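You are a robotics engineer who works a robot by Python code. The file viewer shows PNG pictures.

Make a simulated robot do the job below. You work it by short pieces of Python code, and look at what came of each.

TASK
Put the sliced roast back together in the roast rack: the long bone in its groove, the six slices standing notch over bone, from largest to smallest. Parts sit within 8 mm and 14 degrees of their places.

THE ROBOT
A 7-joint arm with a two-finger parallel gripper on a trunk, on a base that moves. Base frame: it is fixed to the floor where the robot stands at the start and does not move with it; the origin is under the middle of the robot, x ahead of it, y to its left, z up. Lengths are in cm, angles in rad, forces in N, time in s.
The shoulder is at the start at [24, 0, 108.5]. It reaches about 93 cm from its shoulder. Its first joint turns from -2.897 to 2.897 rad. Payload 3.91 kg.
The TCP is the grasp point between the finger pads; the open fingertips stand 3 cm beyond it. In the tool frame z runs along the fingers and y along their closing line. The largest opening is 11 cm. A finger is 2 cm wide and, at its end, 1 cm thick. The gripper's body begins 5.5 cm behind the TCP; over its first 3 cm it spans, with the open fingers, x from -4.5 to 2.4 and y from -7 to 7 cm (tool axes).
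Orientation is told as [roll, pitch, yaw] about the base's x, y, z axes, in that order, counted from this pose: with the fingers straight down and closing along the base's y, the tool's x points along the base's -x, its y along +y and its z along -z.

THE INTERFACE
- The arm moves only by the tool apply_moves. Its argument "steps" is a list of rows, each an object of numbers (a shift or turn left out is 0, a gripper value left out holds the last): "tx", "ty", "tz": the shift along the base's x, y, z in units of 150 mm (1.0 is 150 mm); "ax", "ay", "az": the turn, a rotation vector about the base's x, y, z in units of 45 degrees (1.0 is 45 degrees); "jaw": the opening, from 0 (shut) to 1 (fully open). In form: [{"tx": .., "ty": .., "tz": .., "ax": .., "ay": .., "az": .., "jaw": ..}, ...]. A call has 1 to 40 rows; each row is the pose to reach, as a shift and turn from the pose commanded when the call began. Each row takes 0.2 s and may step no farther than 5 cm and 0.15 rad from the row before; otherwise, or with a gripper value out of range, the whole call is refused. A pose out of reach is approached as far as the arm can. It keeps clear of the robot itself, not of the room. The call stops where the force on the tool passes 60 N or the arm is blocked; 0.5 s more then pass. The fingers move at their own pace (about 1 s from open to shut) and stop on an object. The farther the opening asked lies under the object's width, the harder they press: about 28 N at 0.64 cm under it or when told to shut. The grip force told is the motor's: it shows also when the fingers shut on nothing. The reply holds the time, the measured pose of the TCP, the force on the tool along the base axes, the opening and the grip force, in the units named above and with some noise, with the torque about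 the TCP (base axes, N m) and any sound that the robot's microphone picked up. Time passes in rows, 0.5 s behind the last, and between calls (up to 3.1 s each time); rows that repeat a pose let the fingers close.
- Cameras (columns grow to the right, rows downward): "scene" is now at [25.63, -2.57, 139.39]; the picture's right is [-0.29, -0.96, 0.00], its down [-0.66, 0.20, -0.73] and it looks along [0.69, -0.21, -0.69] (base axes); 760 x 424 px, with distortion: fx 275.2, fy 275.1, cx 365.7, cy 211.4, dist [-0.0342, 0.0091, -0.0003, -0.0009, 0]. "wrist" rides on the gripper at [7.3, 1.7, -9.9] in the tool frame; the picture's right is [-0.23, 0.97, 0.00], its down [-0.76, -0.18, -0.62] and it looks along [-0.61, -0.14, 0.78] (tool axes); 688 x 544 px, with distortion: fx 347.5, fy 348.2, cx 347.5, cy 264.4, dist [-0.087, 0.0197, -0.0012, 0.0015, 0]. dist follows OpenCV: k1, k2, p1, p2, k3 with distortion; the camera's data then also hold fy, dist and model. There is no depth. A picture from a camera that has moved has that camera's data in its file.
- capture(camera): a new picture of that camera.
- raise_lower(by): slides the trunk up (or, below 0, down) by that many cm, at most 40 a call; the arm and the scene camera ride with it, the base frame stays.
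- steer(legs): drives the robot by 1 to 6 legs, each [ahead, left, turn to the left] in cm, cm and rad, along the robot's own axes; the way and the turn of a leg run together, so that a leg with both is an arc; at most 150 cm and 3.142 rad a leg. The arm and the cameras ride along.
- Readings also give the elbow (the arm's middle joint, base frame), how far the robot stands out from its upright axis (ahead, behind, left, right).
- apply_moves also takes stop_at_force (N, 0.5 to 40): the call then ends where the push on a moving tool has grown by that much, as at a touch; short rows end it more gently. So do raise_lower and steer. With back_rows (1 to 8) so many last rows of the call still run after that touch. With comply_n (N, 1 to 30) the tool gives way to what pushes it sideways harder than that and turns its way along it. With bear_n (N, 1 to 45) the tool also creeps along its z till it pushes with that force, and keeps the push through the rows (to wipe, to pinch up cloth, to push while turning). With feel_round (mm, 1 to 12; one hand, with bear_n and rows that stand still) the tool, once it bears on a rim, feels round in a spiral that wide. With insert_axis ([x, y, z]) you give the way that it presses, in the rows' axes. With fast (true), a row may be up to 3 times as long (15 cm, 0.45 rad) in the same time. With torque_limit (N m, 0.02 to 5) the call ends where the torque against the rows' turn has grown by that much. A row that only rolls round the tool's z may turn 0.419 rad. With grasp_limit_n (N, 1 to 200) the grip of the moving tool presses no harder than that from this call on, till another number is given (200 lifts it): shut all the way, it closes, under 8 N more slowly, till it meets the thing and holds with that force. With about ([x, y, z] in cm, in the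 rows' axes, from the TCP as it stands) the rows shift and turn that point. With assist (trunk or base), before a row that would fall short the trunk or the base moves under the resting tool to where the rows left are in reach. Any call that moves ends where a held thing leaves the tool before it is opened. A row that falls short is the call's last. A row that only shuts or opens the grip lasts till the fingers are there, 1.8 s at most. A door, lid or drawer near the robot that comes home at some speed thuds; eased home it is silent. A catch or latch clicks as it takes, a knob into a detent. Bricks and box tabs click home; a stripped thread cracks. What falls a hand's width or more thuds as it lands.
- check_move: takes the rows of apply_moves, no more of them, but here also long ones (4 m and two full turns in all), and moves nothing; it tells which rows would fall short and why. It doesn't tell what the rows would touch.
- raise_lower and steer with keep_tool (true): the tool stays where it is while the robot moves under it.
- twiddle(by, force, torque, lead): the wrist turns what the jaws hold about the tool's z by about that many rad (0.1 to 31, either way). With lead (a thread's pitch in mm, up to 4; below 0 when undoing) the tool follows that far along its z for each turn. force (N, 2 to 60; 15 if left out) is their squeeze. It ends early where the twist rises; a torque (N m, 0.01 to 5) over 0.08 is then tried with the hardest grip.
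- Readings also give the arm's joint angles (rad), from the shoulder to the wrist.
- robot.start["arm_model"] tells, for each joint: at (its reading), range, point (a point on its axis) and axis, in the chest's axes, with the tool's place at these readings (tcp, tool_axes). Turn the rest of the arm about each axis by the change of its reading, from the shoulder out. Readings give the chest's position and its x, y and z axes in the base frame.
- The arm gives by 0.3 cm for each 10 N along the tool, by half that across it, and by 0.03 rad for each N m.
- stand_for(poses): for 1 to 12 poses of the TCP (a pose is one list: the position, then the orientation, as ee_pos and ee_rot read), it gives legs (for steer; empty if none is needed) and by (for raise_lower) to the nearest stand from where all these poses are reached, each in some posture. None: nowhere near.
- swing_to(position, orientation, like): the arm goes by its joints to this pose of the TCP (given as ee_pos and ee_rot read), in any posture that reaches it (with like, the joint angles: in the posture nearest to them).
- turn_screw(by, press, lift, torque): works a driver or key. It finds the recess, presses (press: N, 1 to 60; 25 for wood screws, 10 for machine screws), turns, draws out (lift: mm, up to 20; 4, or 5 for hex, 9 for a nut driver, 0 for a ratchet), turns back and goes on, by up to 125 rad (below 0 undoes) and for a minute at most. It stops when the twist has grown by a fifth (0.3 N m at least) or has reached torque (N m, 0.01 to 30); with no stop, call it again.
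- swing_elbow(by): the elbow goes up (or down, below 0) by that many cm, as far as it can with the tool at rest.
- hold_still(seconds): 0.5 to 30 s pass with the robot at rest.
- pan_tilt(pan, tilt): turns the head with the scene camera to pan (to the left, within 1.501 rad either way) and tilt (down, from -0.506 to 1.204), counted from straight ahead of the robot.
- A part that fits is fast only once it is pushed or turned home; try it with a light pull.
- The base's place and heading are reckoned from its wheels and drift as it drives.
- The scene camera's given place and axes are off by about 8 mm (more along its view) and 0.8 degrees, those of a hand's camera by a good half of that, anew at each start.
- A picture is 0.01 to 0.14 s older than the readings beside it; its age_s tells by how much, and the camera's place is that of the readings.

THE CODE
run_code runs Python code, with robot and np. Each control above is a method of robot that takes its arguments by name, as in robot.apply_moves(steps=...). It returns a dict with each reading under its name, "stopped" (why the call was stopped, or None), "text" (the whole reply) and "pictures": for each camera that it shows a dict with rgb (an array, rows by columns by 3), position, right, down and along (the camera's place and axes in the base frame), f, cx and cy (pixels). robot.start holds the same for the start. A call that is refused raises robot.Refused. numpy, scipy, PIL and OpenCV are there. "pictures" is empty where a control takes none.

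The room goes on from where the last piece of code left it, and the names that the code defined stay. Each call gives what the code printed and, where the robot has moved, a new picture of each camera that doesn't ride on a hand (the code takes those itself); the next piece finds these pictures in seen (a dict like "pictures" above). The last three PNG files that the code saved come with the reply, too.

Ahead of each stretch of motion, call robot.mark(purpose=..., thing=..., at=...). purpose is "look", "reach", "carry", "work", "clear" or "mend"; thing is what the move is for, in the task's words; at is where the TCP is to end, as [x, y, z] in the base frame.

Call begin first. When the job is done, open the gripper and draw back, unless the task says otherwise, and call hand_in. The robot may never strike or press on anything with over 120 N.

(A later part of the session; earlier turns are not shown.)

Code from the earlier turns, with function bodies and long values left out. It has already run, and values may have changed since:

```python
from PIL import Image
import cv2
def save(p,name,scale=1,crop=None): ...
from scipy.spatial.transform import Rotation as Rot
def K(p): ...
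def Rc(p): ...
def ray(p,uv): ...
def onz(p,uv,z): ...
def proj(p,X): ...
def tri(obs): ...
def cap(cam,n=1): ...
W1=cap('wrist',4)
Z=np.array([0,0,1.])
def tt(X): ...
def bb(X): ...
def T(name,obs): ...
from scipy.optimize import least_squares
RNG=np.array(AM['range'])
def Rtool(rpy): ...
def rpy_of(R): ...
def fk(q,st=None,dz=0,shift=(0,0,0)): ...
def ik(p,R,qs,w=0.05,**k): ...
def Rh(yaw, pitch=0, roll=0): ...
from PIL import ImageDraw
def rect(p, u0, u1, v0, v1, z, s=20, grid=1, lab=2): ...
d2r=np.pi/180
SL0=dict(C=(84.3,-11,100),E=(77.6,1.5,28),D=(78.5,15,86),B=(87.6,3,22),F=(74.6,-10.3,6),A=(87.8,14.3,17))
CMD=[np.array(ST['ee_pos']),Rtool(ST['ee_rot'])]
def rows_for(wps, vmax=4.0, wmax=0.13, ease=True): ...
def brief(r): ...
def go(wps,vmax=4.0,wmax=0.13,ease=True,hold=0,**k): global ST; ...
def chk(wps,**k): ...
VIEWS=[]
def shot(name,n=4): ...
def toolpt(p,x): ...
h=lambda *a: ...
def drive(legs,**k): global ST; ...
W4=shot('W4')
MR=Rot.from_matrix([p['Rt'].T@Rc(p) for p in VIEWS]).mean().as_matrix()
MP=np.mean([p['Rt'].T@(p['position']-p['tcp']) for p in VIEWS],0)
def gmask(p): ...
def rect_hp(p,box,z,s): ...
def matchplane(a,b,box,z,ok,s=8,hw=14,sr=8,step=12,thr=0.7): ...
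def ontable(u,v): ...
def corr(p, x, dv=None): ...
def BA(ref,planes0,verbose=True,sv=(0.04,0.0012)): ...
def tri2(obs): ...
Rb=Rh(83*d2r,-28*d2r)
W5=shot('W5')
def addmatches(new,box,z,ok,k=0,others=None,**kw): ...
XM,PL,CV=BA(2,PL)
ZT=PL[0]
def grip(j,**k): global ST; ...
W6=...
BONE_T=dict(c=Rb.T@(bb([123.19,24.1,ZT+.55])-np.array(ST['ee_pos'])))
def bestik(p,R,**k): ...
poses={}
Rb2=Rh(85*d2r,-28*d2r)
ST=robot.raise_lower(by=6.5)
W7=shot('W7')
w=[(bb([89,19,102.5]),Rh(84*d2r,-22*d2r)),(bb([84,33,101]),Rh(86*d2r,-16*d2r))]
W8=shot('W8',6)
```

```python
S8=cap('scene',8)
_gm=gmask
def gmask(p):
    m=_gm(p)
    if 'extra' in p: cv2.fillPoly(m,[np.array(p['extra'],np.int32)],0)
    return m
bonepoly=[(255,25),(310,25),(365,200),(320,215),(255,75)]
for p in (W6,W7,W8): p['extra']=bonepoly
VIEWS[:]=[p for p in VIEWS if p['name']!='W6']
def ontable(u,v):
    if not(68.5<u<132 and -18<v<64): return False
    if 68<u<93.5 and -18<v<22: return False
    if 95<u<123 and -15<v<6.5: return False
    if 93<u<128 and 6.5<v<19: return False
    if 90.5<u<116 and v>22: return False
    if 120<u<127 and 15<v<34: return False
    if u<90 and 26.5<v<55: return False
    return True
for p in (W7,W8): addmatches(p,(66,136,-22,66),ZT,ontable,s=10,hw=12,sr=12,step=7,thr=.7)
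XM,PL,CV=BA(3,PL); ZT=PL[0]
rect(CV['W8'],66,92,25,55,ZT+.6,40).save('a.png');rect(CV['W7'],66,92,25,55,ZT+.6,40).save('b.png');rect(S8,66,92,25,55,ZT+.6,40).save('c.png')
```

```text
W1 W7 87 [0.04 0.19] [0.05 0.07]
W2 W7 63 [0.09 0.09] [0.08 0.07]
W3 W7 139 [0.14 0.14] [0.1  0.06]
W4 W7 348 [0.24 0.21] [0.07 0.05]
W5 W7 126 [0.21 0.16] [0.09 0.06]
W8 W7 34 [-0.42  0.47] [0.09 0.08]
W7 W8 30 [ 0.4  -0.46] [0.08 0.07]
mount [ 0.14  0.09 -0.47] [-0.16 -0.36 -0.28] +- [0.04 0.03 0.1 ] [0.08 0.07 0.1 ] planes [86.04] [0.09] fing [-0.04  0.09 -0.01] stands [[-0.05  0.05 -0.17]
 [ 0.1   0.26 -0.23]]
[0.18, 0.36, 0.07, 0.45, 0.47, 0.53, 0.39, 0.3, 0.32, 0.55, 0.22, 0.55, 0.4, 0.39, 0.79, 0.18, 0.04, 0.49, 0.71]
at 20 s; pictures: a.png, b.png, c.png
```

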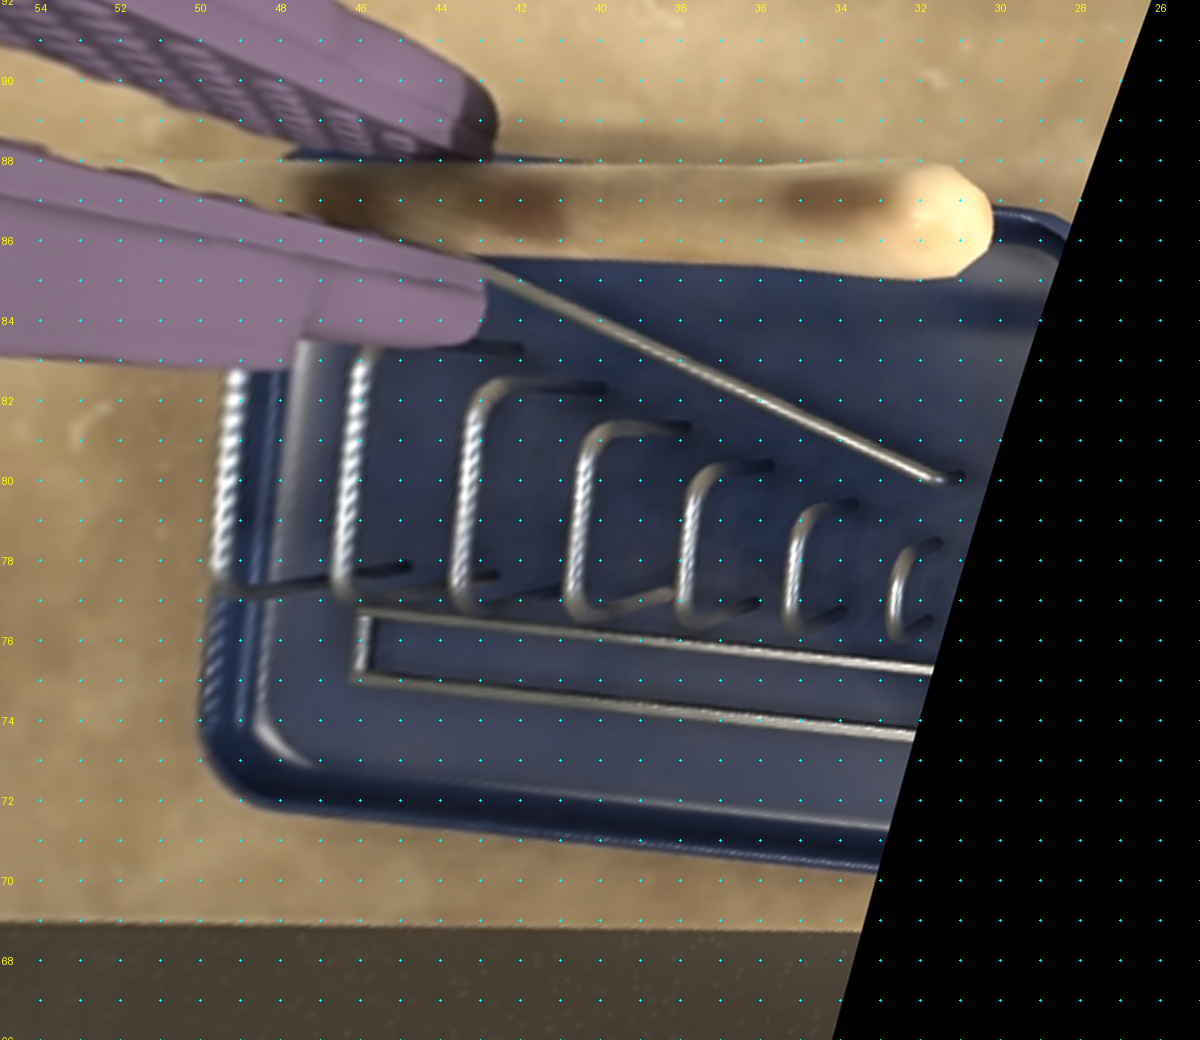

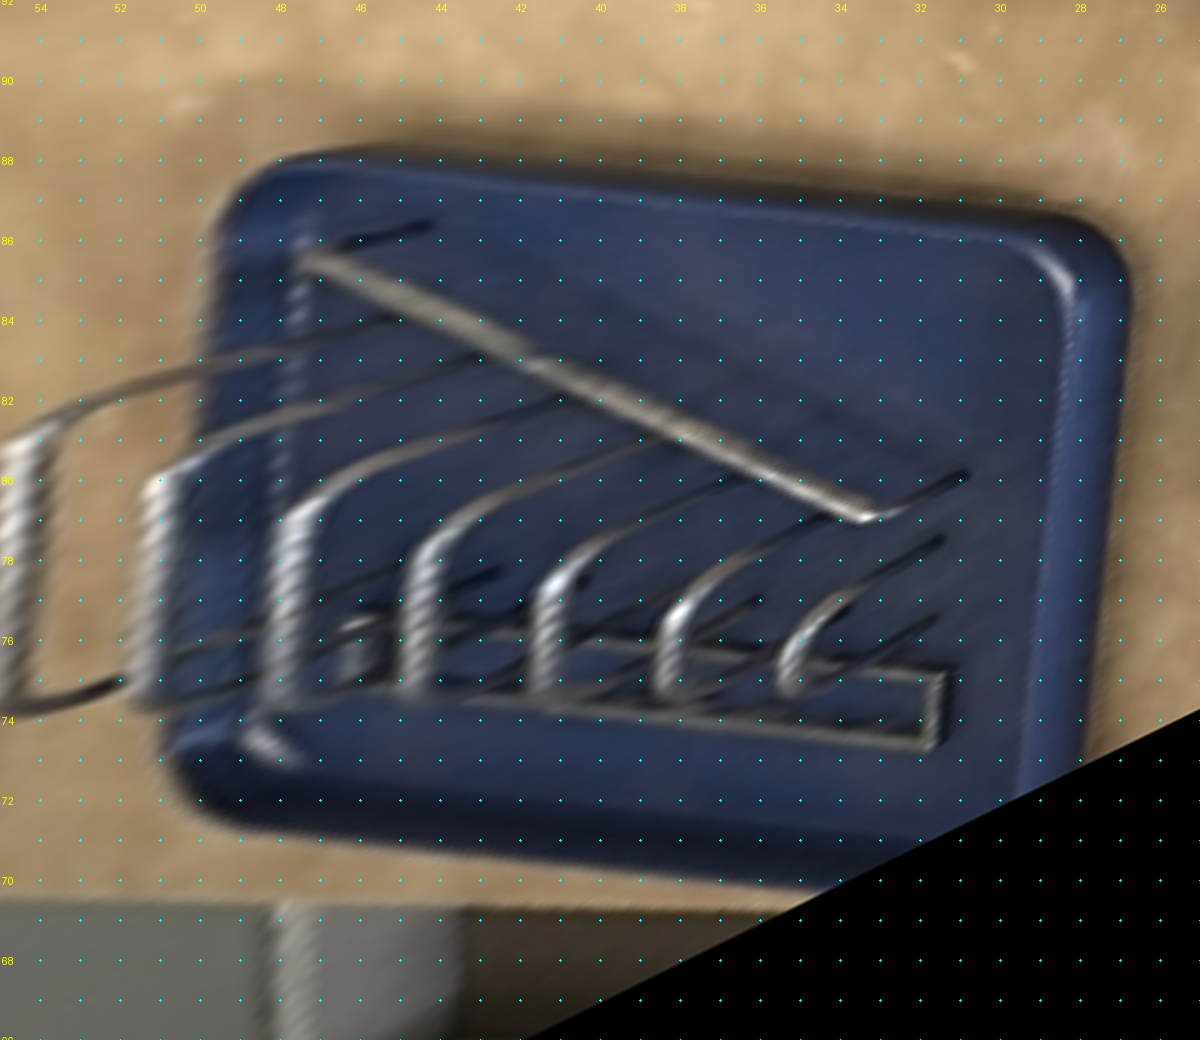

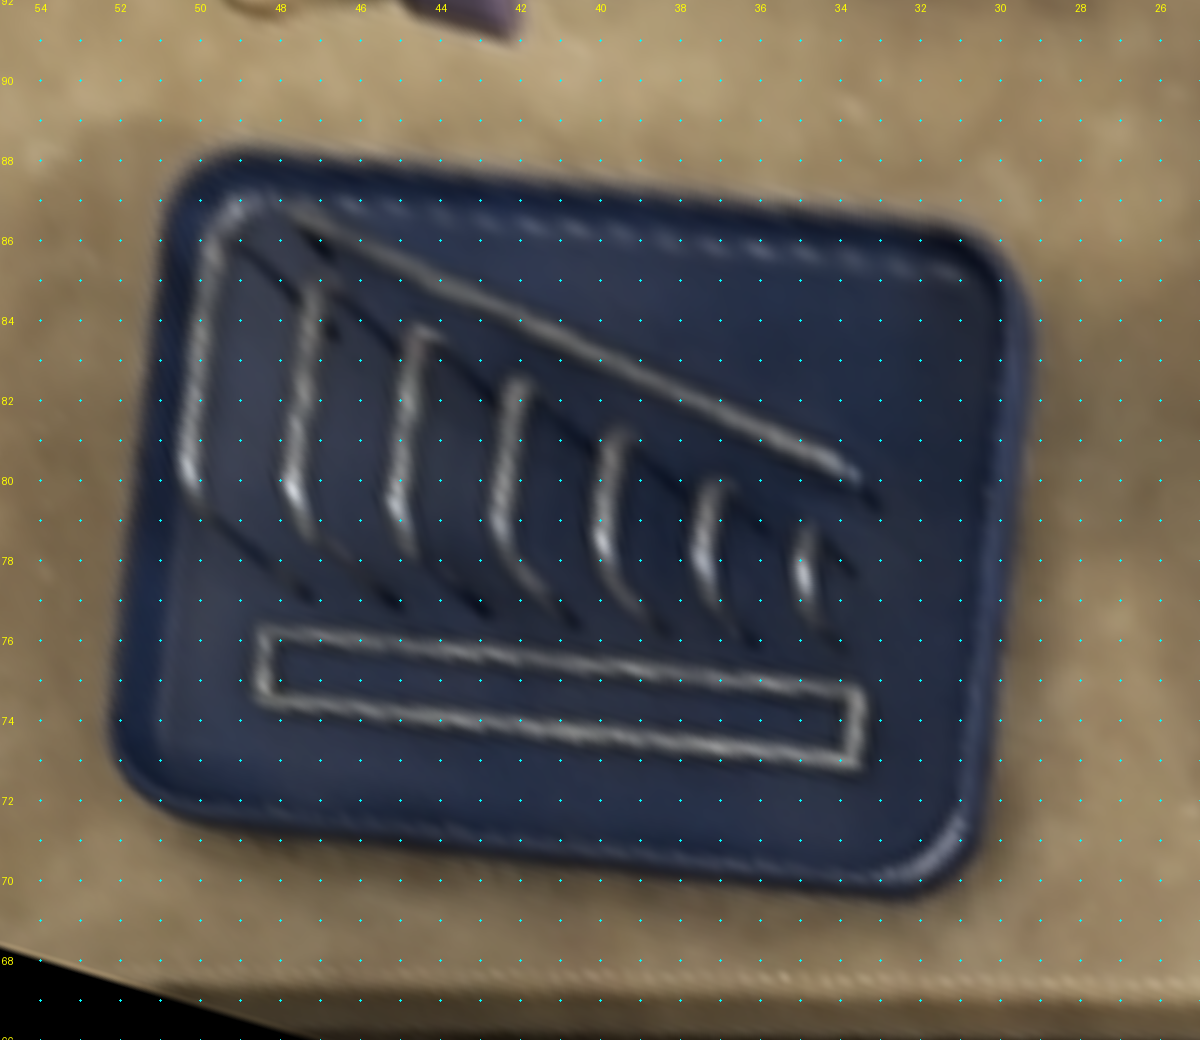

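```python
def toolof(c):
    Rt=Rc(c)@(Rot.from_rotvec(XM[3:6]).as_matrix()@MR).T
    return c['position']-Rt@(MP+XM[:3]),Rt
def r2px(c,xy,box=(66,92,25,55),z=None,s=40):
    xy=np.array(xy,float).reshape(-1,2); z=ZT+.6 if z is None else z
    return proj(c,bb(np.c_[box[1]-xy[:,1]/s,box[3]-xy[:,0]/s,np.full(len(xy),z)]))
c7,c8=CV['W7'],CV['W8']
pairs=dict(f7=((930,622),(938,617)),f6=((843,611),(850,607)),f5=((756,603),(760,598)),f2=((496,575),(498,573)),b7=((939,542),(943,539)),rfoot=((961,477),(966,474)),rtop=((938,480),(866,517)),gBL=((366,614),(362,622)))
for k,(a,b) in pairs.items(): T(k,[(c8,r2px(c8,a)[0]),(c7,r2px(c7,b)[0])])
# bone in the tool frame
c6=corr(W6,XM); p6,R6=toolof(c6); c5=corr(W5,XM)
print('tool6',tt(p6),tt(W6['tcp']))
rect(c5,119,128,15,33,ZT+.6,70).save('a.png'); rect(c6,119,128,15,33,ZT+.6,70).save('b.png');  rect(corr(W4,XM),119,128,15,33,ZT+.6,70).save('c.png')
```

```text
f7 [76.41 31.82 86.46] [array([0., 0.]), array([-0.,  0.])]
f6 [76.69 34.   86.48] [array([ 0.1, -0. ]), array([-0.1,  0. ])]
f5 [76.92 36.19 86.52] [array([-0.3,  0.3]), array([ 0.2, -0.2])]
f2 [77.62 42.66 86.58] [array([-0.1,  0.1]), array([ 0.1, -0. ])]
b7 [78.44 31.57 86.54] [array([-0.1,  0.1]), array([ 0.1, -0. ])]
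rfoot [80.07 31.02 86.53] [array([ 0., -0.]), array([-0.,  0.])]
rtop [80.18 31.05 88.09] [array([-1.1,  1.3]), array([ 0.9, -0.6])]
gBL [76.65 45.61 86.83] [array([ 0.4, -0.5]), array([-0.4,  0.3])]
tool6 [123.19  23.28  89.2 ] [123.17  23.47  89.27]
at 20 s; pictures: a.png, b.png, c.png
```

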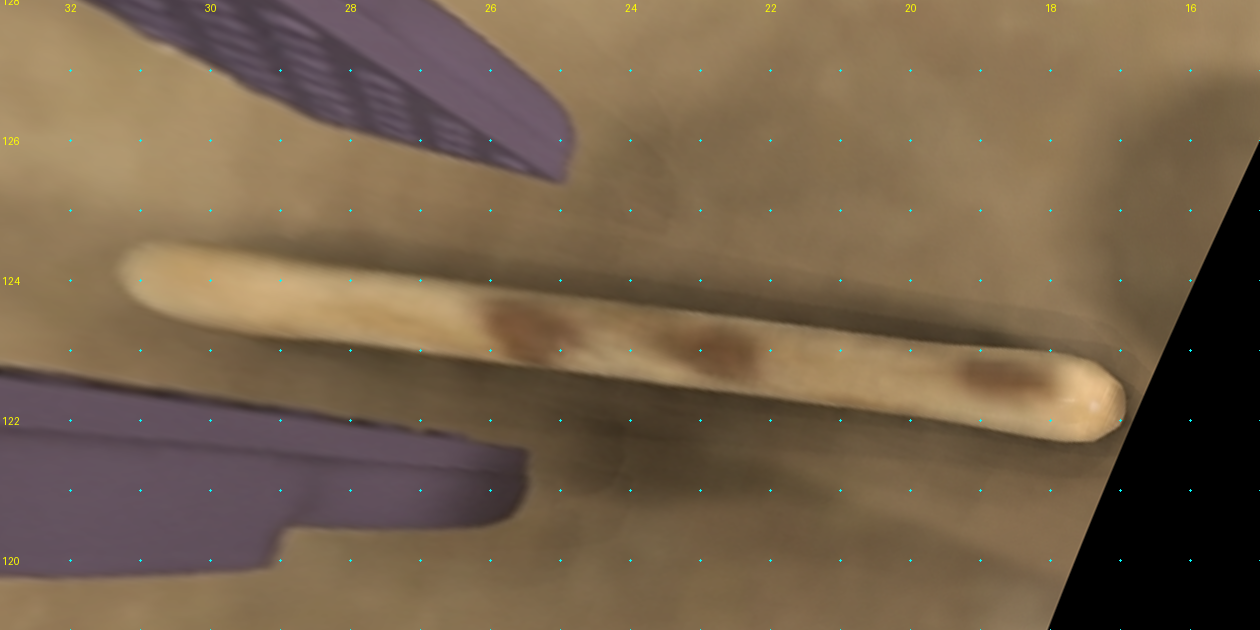

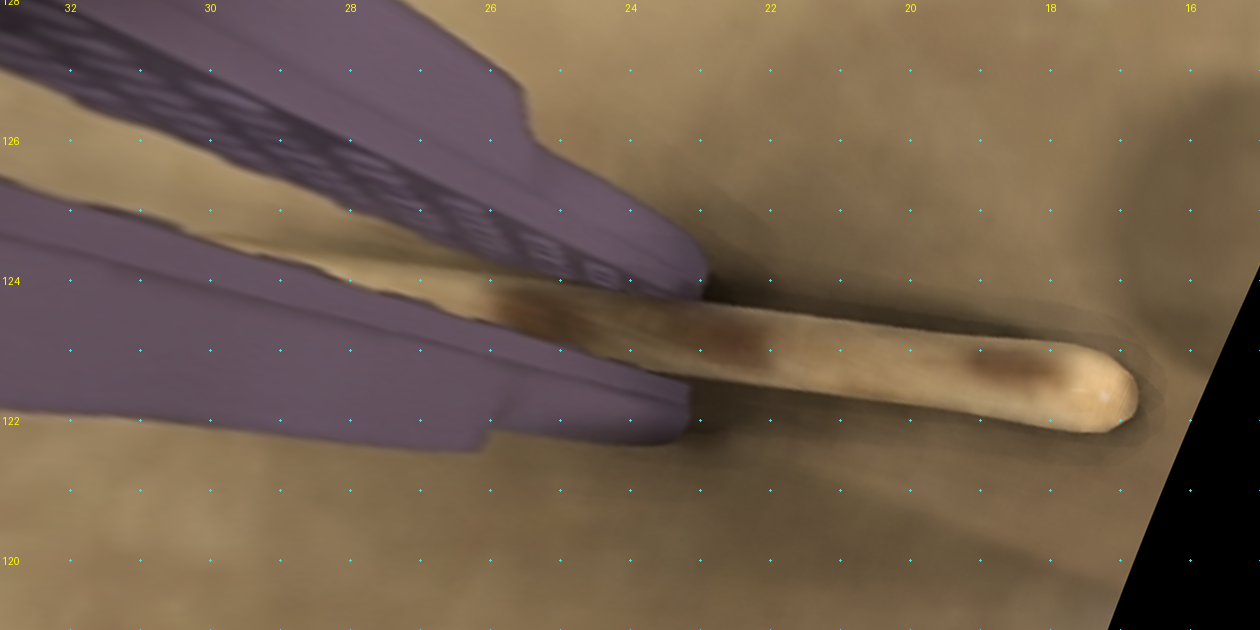

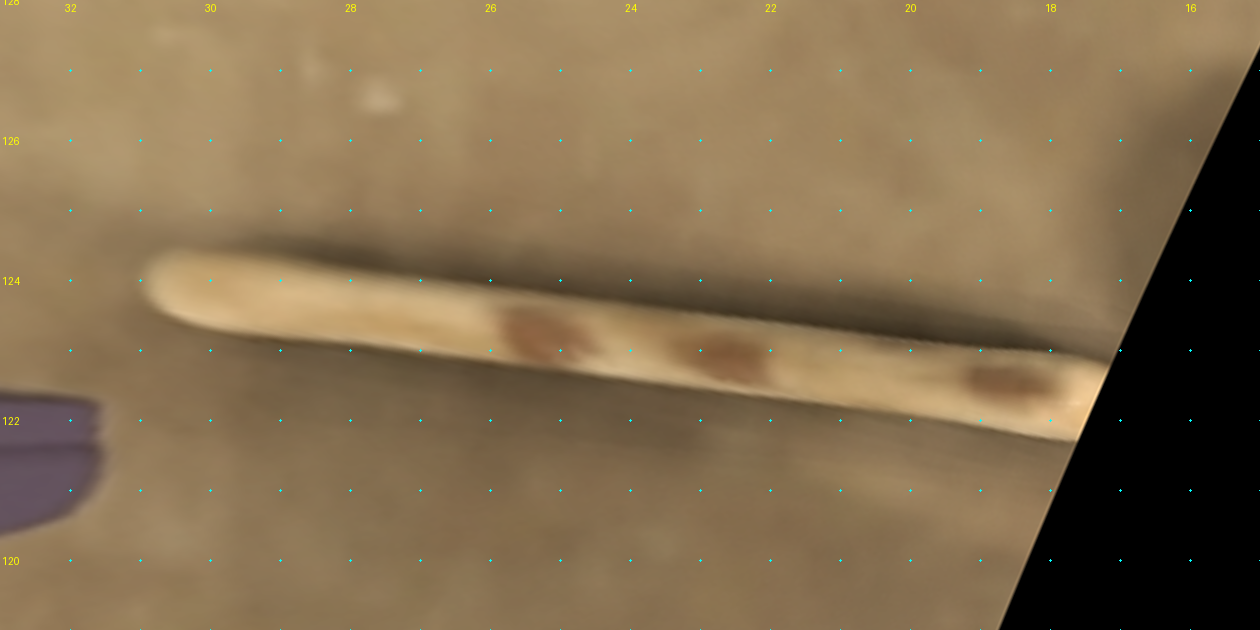

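```python
for p in VIEWS+[W6]:
    m=p['Rt'].T@(p['position']-p['tcp']); dr=Rot.from_matrix(p['Rt'].T@Rc(p)@MR.T).as_rotvec()/d2r
    s=''
    if p['name'] in CV:
        pp,RR=toolof(CV[p['name']]); s=(tt(pp-p['tcp']),tt(Rot.from_matrix(RR@p['Rt'].T).as_rotvec())/d2r)
    print(p['name'],m,dr,tt(p['position']-p['tcp']-p['Rt']@[7.3,1.7,-9.9]),s)
```

```text
W1 [ 7.33  1.73 -9.74] [-0.16  0.06 -0.05] [-0.03  0.03 -0.16] (array([-0.18, -0.1 , -0.02]), array([ 0.04,  0.06, -0.1 ]))
W2 [ 7.16  1.68 -9.71] [ 0.06 -0.12 -0.02] [ 0.08  0.13 -0.18] (array([-0.03, -0.04, -0.  ]), array([ 0.12, -0.04, -0.19]))
W3 [ 7.35  1.72 -9.69] [0.07 0.12 0.07] [-0.03 -0.02 -0.21] (array([-0.11, -0.03,  0.01]), array([-0.06, -0.05, -0.3 ]))
W4 [ 7.25  1.66 -9.73] [ 0.03 -0.06  0.  ] [ 0.06  0.13 -0.11] (array([ 0.09, -0.09,  0.09]), array([ 0.08, -0.02, -0.25]))
W5 [ 7.33  1.61 -9.86] [-0.23 -0.15 -0.03] [ 0.09 -0.02 -0.05] (array([ 0.08, -0.23,  0.1 ]), array([ 0.14,  0.1 , -0.05]))
W7 [ 7.27  1.75 -9.75] [ 0.1  -0.08  0.08] [-0.04  0.1  -0.12] (array([ 0.01, -0.03,  0.  ]), array([-0.03, -0.  , -0.22]))
W8 [ 7.27  1.61 -9.71] [-0.1   0.05  0.05] [ 0.1   0.07 -0.18] (array([ 0.03,  0.  , -0.  ]), array([-0.01,  0.17,  0.04]))
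W6 [ 7.46  1.65 -9.74] [ 0.02  0.04 -0.05] [ 0.04 -0.08 -0.21]
at 20 s; pictures: none, as the robot has not moved
```

```python
def toolcam():
    cam=dict(W1);cam['position']=MP+XM[:3];cam['right'],cam['down'],cam['along']=(Rot.from_rotvec(XM[3:6]).as_matrix()@MR).T; return cam
TC=toolcam()
def onplane(p,uv,n,d0):
    d=ray(p,uv);o=p['position']; n=np.array(n,float); t=(d0-o@n)/(d@n); return o+d*np.asarray(t)[...,None]
for uv in [(762,366),(790,359),(806,364),(815,385),(829,424),(853,425),(862,445),(870,485),(890,540),(914,602),(803,628)]:
    X=onplane(TC,h(*uv),[1,0,0],.96); print(uv,X-[0,1.64,0])
# rack model
def rackwires(x,n=7):
    u0,v0,th,zf,pitch,a0,bf,bb1,bb7,H1,H7,rc,gl,gw,gz,rb1,rb7,rh,ra=x
    A=np.array([np.cos(th),np.sin(th),0]);B=np.array([np.sin(th),-np.cos(th),0]);O=np.array([u0,v0,zf])
    W={}
    for i in range(7):
        a=a0+(3-i)*pitch; b2=bb1+(bb7-bb1)*i/6; H=H1+(H7-H1)*i/6; r_=min(rc,(b2-bf)/2-1e-3); t=np.linspace(0,np.pi/2,n)
        pts=[(bf,0)]+[(bf+r_-r_*np.cos(s),H-r_+r_*np.sin(s)) for s in t]+[(b2-r_+r_*np.sin(s),H-r_+r_*np.cos(s)) for s in t]+[(b2,0)]
        W['h%d'%(i+1)]=np.array([(a,b,z) for b,z in pts])
    W['g']=np.array([(gl,gw,gz),(-gl,gw,gz),(-gl,-gw,gz),(gl,-gw,gz),(gl,gw,gz)])
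    W['r']=np.array([(a0+ra,rb1,0),(a0+ra,rb1,rh),(a0-ra,rb7,rh),(a0-ra,rb7,0)])
    return W,(lambda P: bb(O+np.array(P)@np.array([A,B,Z])))
XR=np.array([75.15,38.55,84*d2r,86.52,2.18,0,1.95,8.6,4.0,4.1,2.55,1.0,7.15,0.84,0.3,10.7,5.7,1.57,6.9])
def overlay(c,x,crop,s,extra=()):
    im=Image.fromarray(c['rgb']).crop(crop); im=im.resize((im.width*s,im.height*s),Image.BICUBIC); dr=ImageDraw.Draw(im)
    W,f=rackwires(x) if x is not None else ({},None)
    for P in [f(P) for P in W.values()]+list(extra):
        Q=np.vstack([np.linspace(P[i],P[i+1],6) for i in range(len(P)-1)])
        uv=(proj(c,Q)+.5-crop[:2])*s; dr.line([tuple(x) for x in uv],fill=(255,0,0),width=1)
    return im
overlay(c8,XR,(340,0,530,240),5).save('a.png'); overlay(c7,XR,(490,105,680,255),7).save('b.png')
```

```text
(762, 366) [0.96 0.11 2.98]
(790, 359) [0.96 0.7  3.04]
(806, 364) [0.96 0.98 2.67]
(815, 385) [0.96 1.03 1.74]
(829, 424) [0.96 1.07 0.27]
(853, 425) [0.96 1.46 0.09]
(862, 445) [ 0.96  1.49 -0.56]
(870, 485) [ 0.96  1.4  -1.66]
(890, 540) [ 0.96  1.41 -2.95]
(914, 602) [ 0.96  1.45 -4.16]
(803, 628) [ 0.96  0.05 -4.29]
at 20 s; pictures: a.png, b.png
```

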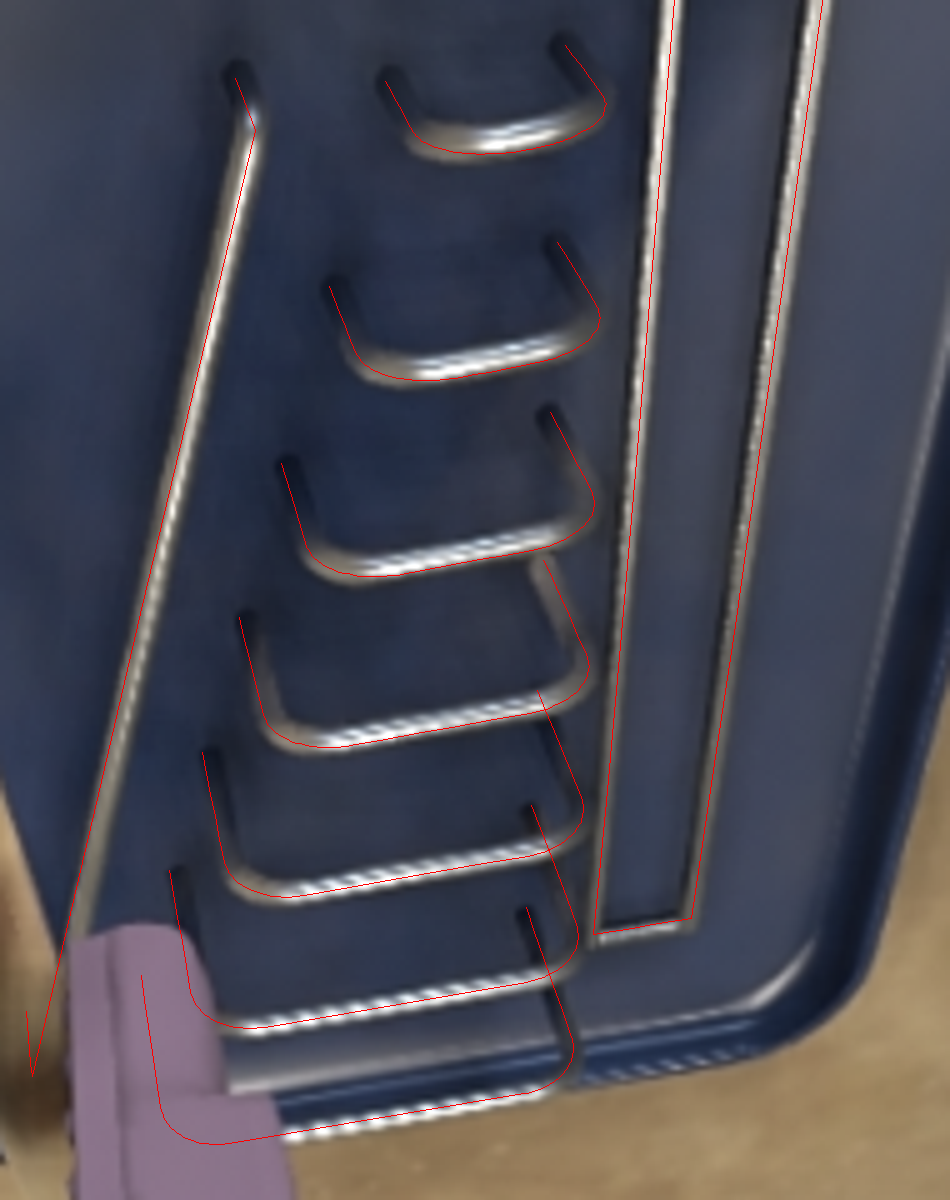

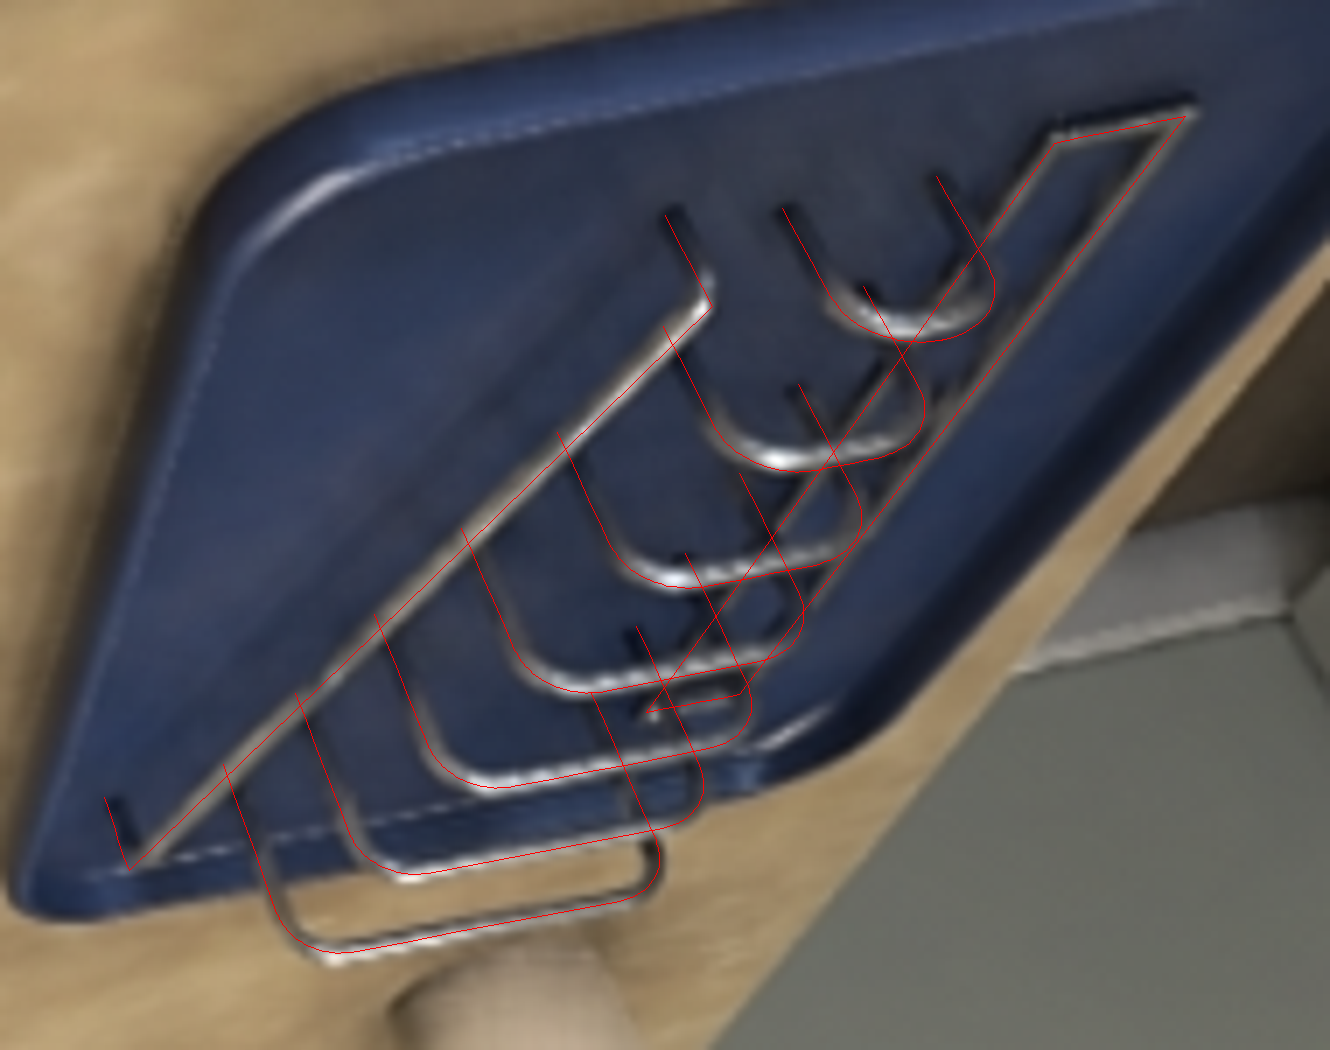

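```python
XR[[7,9,10,12,15]]=[8.5,4.15,2.45,7.2,10.6]
bax=bb([np.sin(7*d2r),np.cos(7*d2r),0]); bc=bb([122.35,16.85,ZT+.6])+6.83*bax
BC=R6.T@(bc-p6); BA_=R6.T@bax; print(BC,BA_)
def rackaxes():
    th=XR[2]; return bb([np.cos(th),np.sin(th),0]),bb([np.sin(th),-np.cos(th),0])
RA,RB_=rackaxes(); fR=rackwires(XR)[1]
R=Rh(XR[2],-28*d2r)
a=R@BA_; R=Rot.from_rotvec(np.cross(a,RA)).as_matrix()@R
R=Rot.from_rotvec(-6*d2r*RA).as_matrix()@R
print('top leans',tt(-R[:,2]),'bone',tt(R@BA_))
Rbp=R
def bonepose(dl): return fR([0,0,.6+dl])-Rbp@BC
print(tt(bonepose(3.2)))
go([(bonepose(8)+1.5*RB_-1.5*RA,Rbp),(bonepose(3.2),Rbp)],vmax=3)
W9=shot('W9',6);W9['stand']=3;W9['extra']=bonepoly
c9=corr(W9,XM);p9,R9=toolof(c9)
overlay(c9,XR,(130,0,480,300),4,[np.array([p9+R9@(BC-6.83*BA_),p9+R9@(BC+6.83*BA_)])]).save('a.png')
print((p9+R9@BC-fR([0,0,0]))@np.array([RA,RB_,Z]).T,(R9@BA_)@np.array([RA,RB_,Z]).T)
```

```text
[0.9  0.06 2.42] [-0.88  0.01  0.47]
top leans [-0.14 -0.46  0.88] bone [0.1  0.99 0.  ]
[74.91 38.23 92.87]
t 21.4 stop None tcp [74.93 38.3  92.81] err [ 0.02  0.07 -0.06] [-0.05 -0.03  0.04] F [-0.78 -0.47  0.2 ] open 1.03 27.7 
  q [-1.73  1.84  1.83  2.3   2.03  1.35  0.98] elbow [ 41.18  43.22 123.61] chest z 114.71
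  > joints allow a turn about the tool's z of: [0.698, -4.363]
[0.06 0.08 3.71] [ 1. -0.  0.]
at 21 s; pictures: scene, a.png
```

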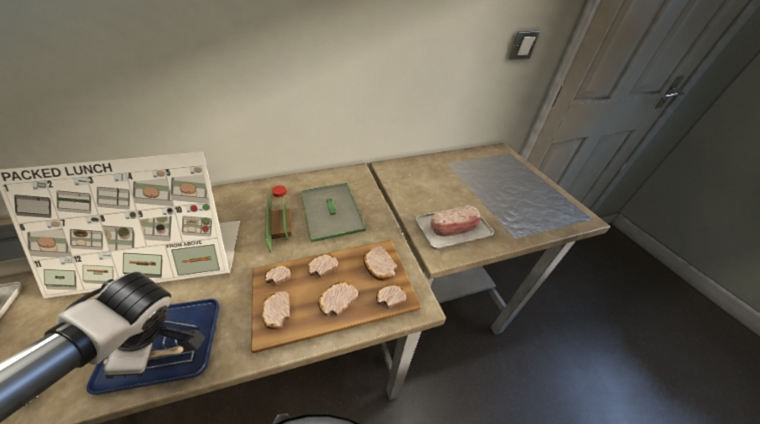

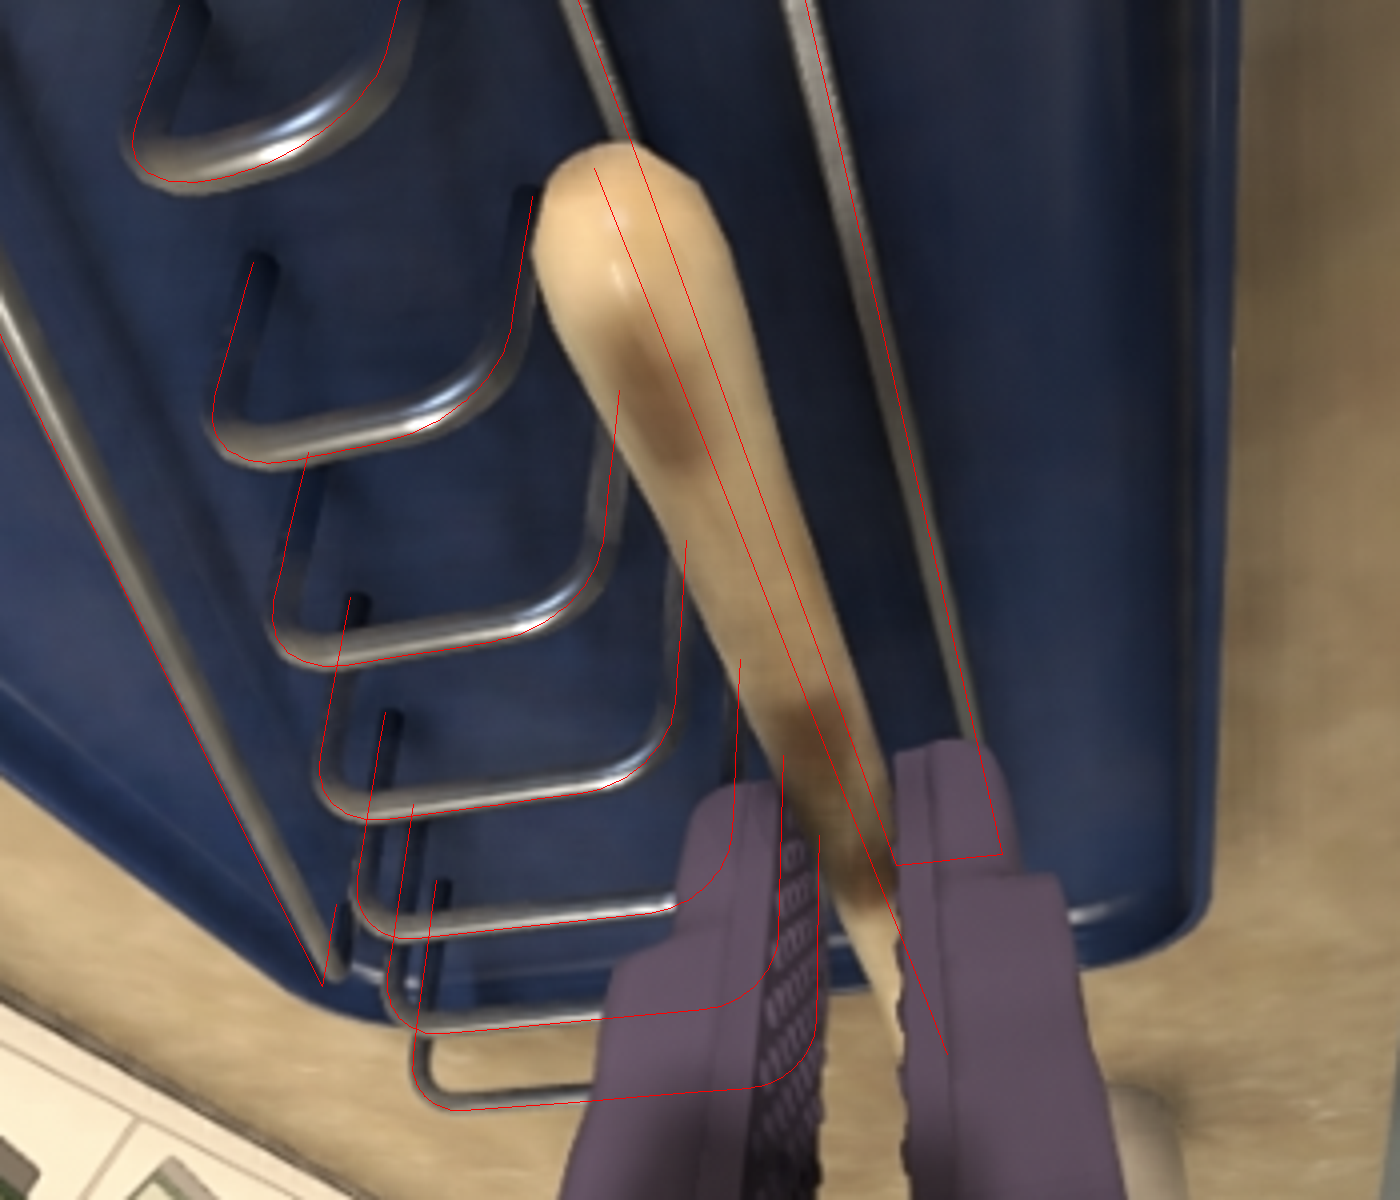

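```python
go([(bonepose(0.45)-0.04*RB_,Rbp)],vmax=0.6,stop_at_force=2.5)
W10=shot('W10',6);W10['stand']=3;W10['extra']=bonepoly
c10=corr(W10,XM);p10,R10=toolof(c10)
overlay(c10,XR,(130,0,480,300),4,[np.array([p10+R10@(BC-6.83*BA_),p10+R10@(BC+6.83*BA_)])]).save('a.png')
print((p10+R10@BC-fR([0,0,0]))@np.array([RA,RB_,Z]).T,(R10@BA_)@np.array([RA,RB_,Z]).T)
```

```text
t 23.0 stop None tcp [74.91 38.31 90.11] err [ 0.04  0.08 -0.01] [-0.05 -0.03  0.04] F [-0.4   0.15 -0.4 ] open 1.03 28.4 
  q [-1.71  1.79  1.89  2.29  2.11  1.35  0.95] elbow [ 41.74  43.37 121.63] chest z 114.99
  > joints allow a turn about the tool's z of: [0.873, -4.538]
[-0.08  0.    1.04] [1. 0. 0.]
at 23 s; pictures: scene, a.png
```

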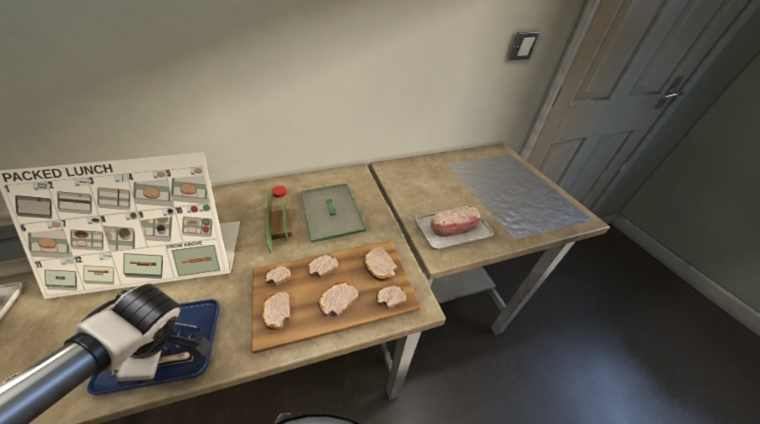

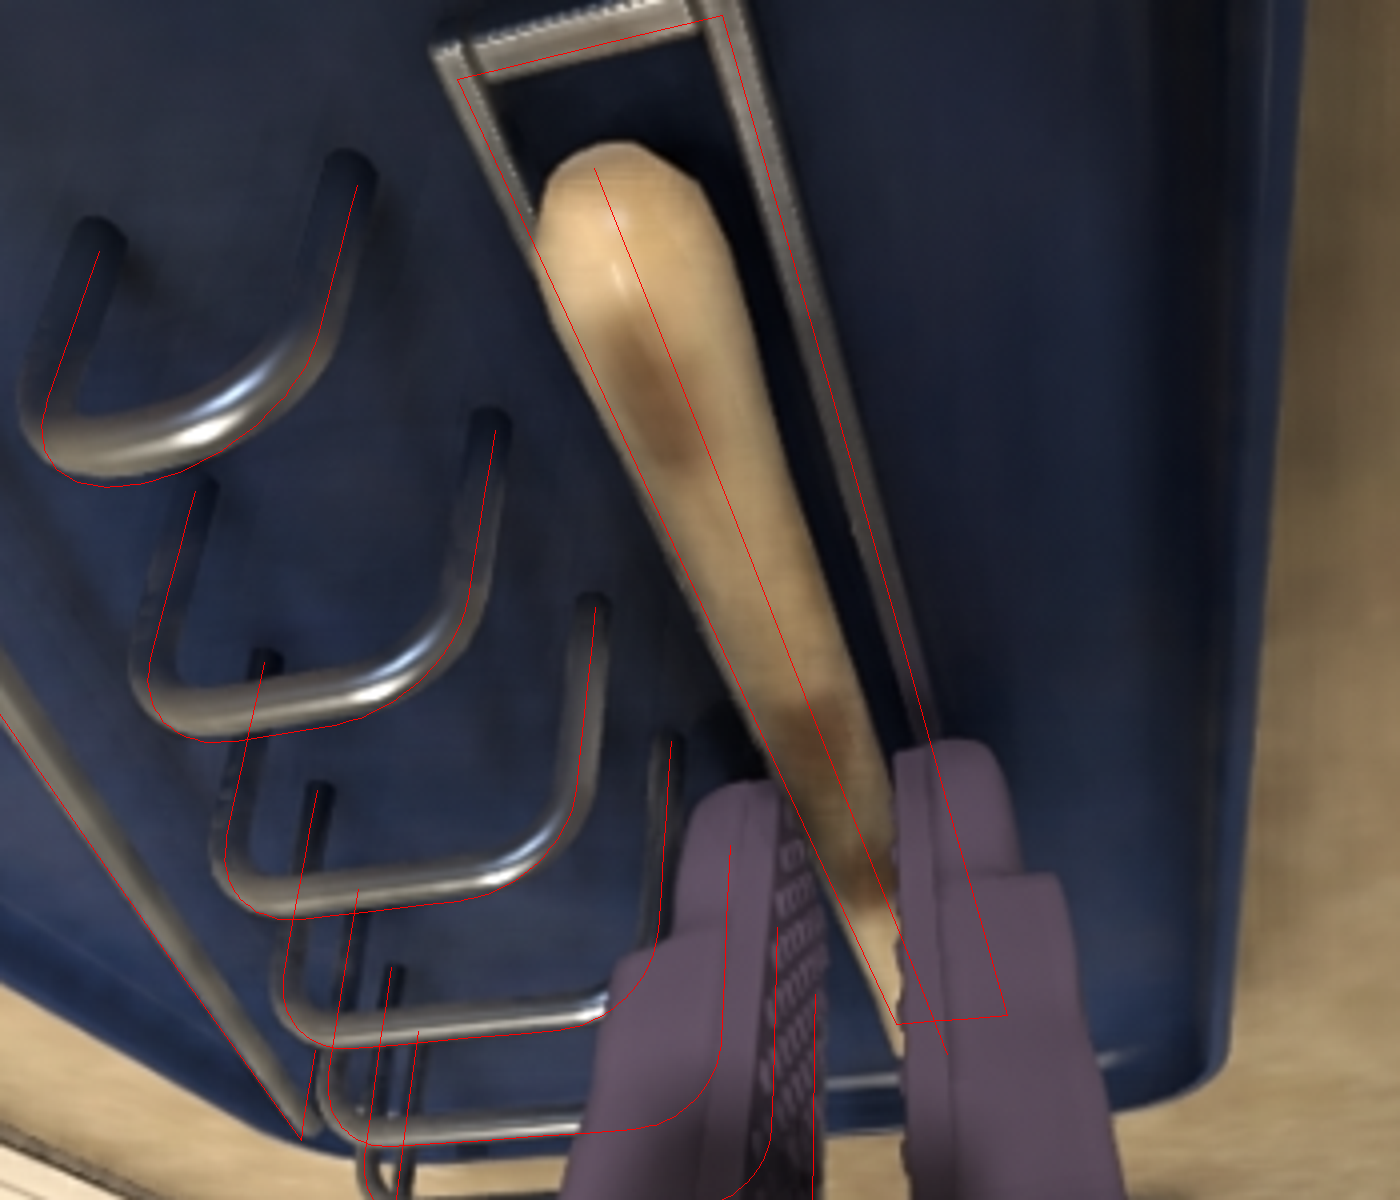

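```python
go([(bonepose(0.15)-0.04*RB_-0.03*RA,Rbp)],vmax=0.15,ease=False,stop_at_force=2.5)
print((np.array(ST['ee_pos'])+Rbp@BC-fR([0,0,0]))@np.array([RA,RB_,Z]).T)
pr=CMD[0].copy()
robot.mark(purpose='clear',thing='long bone',at=(pr-9*Rbp[:,2]+2*Z).tolist())
grip(1.5/11)
go([(pr-4*Rbp[:,2]+.5*Z,Rbp,1.5/11),(pr-9*Rbp[:,2]+2*Z,Rh(86*d2r,-20*d2r),0.5)],vmax=[2,3])
W11=shot('W11',6);W11['stand']=3
overlay(corr(W11,XM),XR,(130,0,480,300),4).save('a.png')
```

```text
t 24.0 stop stopped in row 2: the force on the tool changed by as much as was asked; the commanded pose now lies on the row's line, as far along as the tool got tcp [74.9  38.3  90.11] err [0.04 0.09 0.29] [-0.05 -0.03  0.04] F [-0.54 -0.03  0.2 ] open 1.03 27.9 
  q [-1.71  1.79  1.89  2.29  2.11  1.35  0.95] elbow [ 41.88  43.82 121.87] chest z 114.99
  > joints allow a turn about the tool's z of: [0.873, -4.538]
  > stopped in row 2: the force on the tool changed by as much as was asked; the commanded pose now lies on the row's line, as far along as the tool got
[ 0.07 -0.01  1.04]
t 24.8 stop None tcp [74.79 38.3  90.07] err [-0.11 -0.01 -0.04] [-0.05  0.1  -0.  ] F [-4.21  1.26  0.4 ] open 1.48 0.0 
  q [-1.71  1.79  1.89  2.29  2.1   1.35  0.95] elbow [ 41.88  43.82 121.87] chest z 114.99
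  > mean force: [-1.8, 0.96, 0.41]
  > joints allow a turn about the tool's z of: [0.873, -4.538]
t 27.0 stop None tcp [73.59 34.11 99.88] err [-0.02 -0.09 -0.14] [ 0.27 -0.13 -0.27] F [-0.03  0.54 -0.3 ] open 5.45 0.2 
  q [-1.74  1.87  1.57  2.31  1.66  1.54  1.06] elbow [ 40.94  42.55 125.53] chest z 115.0
  > joints allow a turn about the tool's z of: [1.92, -4.189]
at 27 s; pictures: scene, a.png
```

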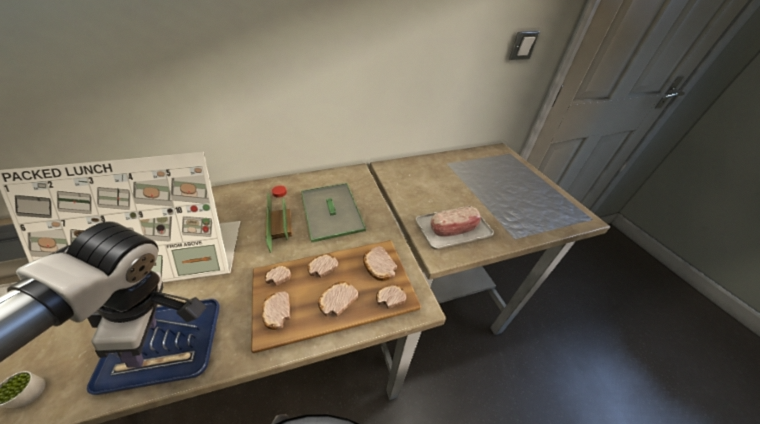

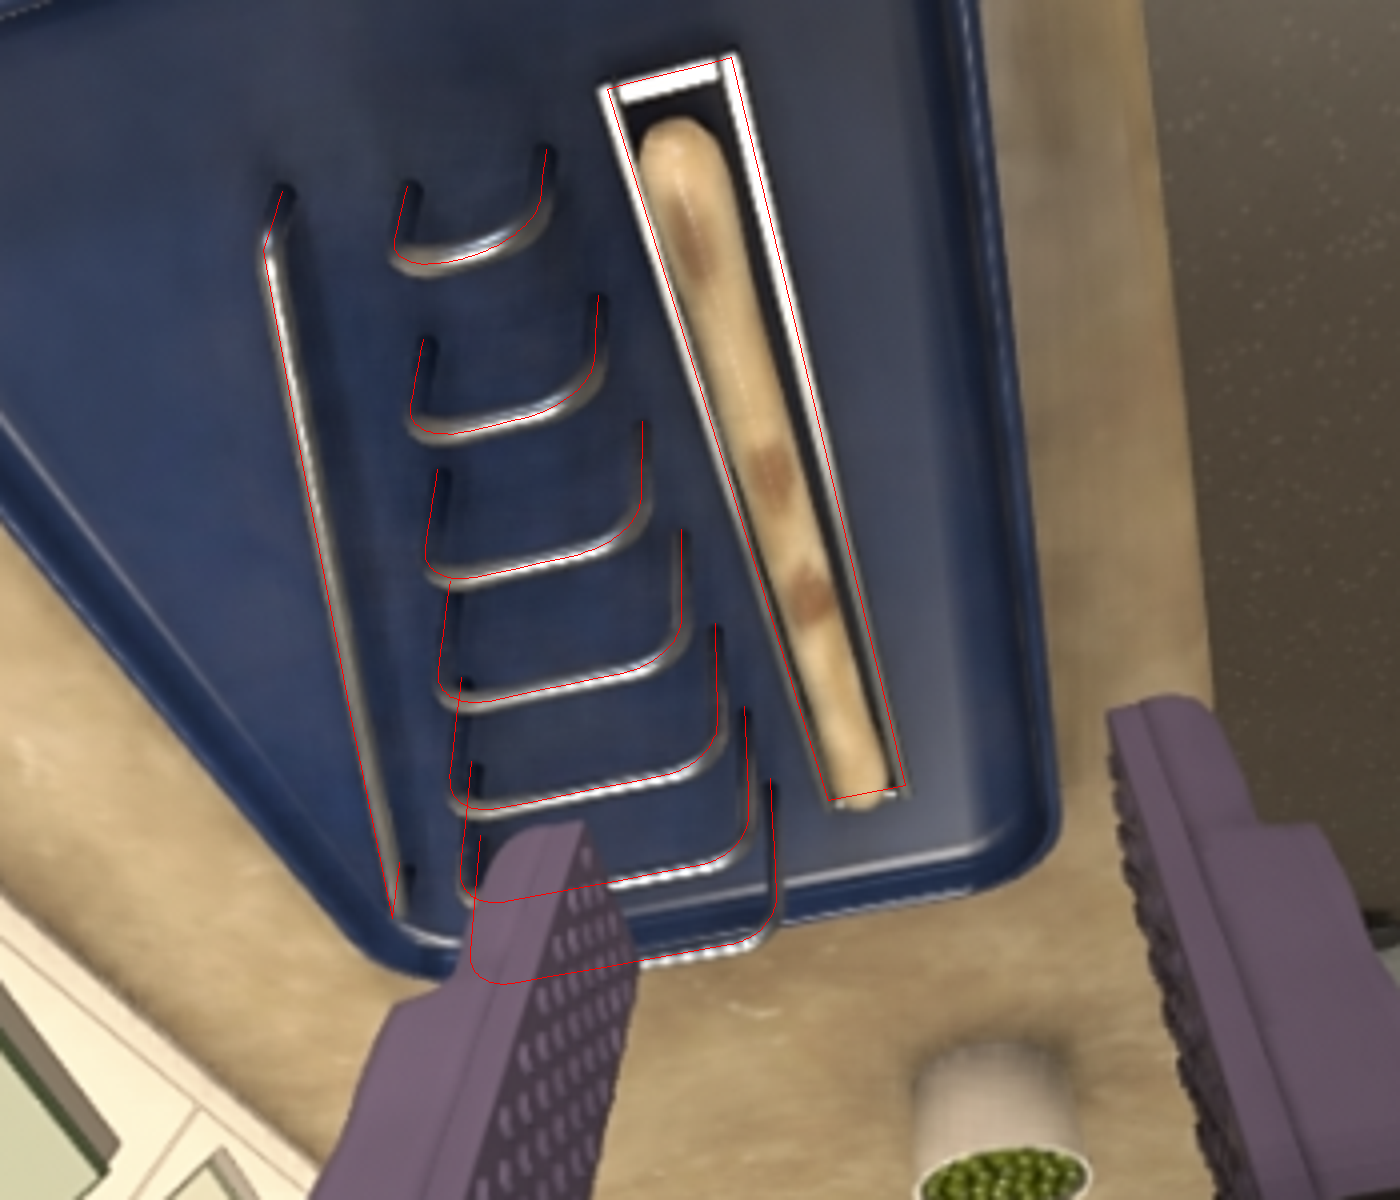

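```python
robot.mark(purpose='reach',thing='largest slice',at=bb([84.5,-9,90.5]).tolist())
go([(bb([76,22,104]),Rh(90*d2r,5*d2r),0.8),(bb([81,4,104]),Rh(97*d2r,36*d2r),1.0)])
W12=shot('W12',6);W12['stand']=3; save(W12,'w.png',2)
```

```text
t 29.4 stop None tcp [ 80.96   3.97 103.76] err [-0.04 -0.03 -0.24] [0.25 0.03 0.  ] F [-0.25 -0.66  0.6 ] open 10.85 0.0 
  q [-1.33  1.57  1.41  2.24  1.14  1.17  0.58] elbow [ 55.13  42.07 115.61] chest z 115.0
  > joints allow a turn about the tool's z of: [2.443, -2.269]
at 29 s; pictures: scene, w.png
```

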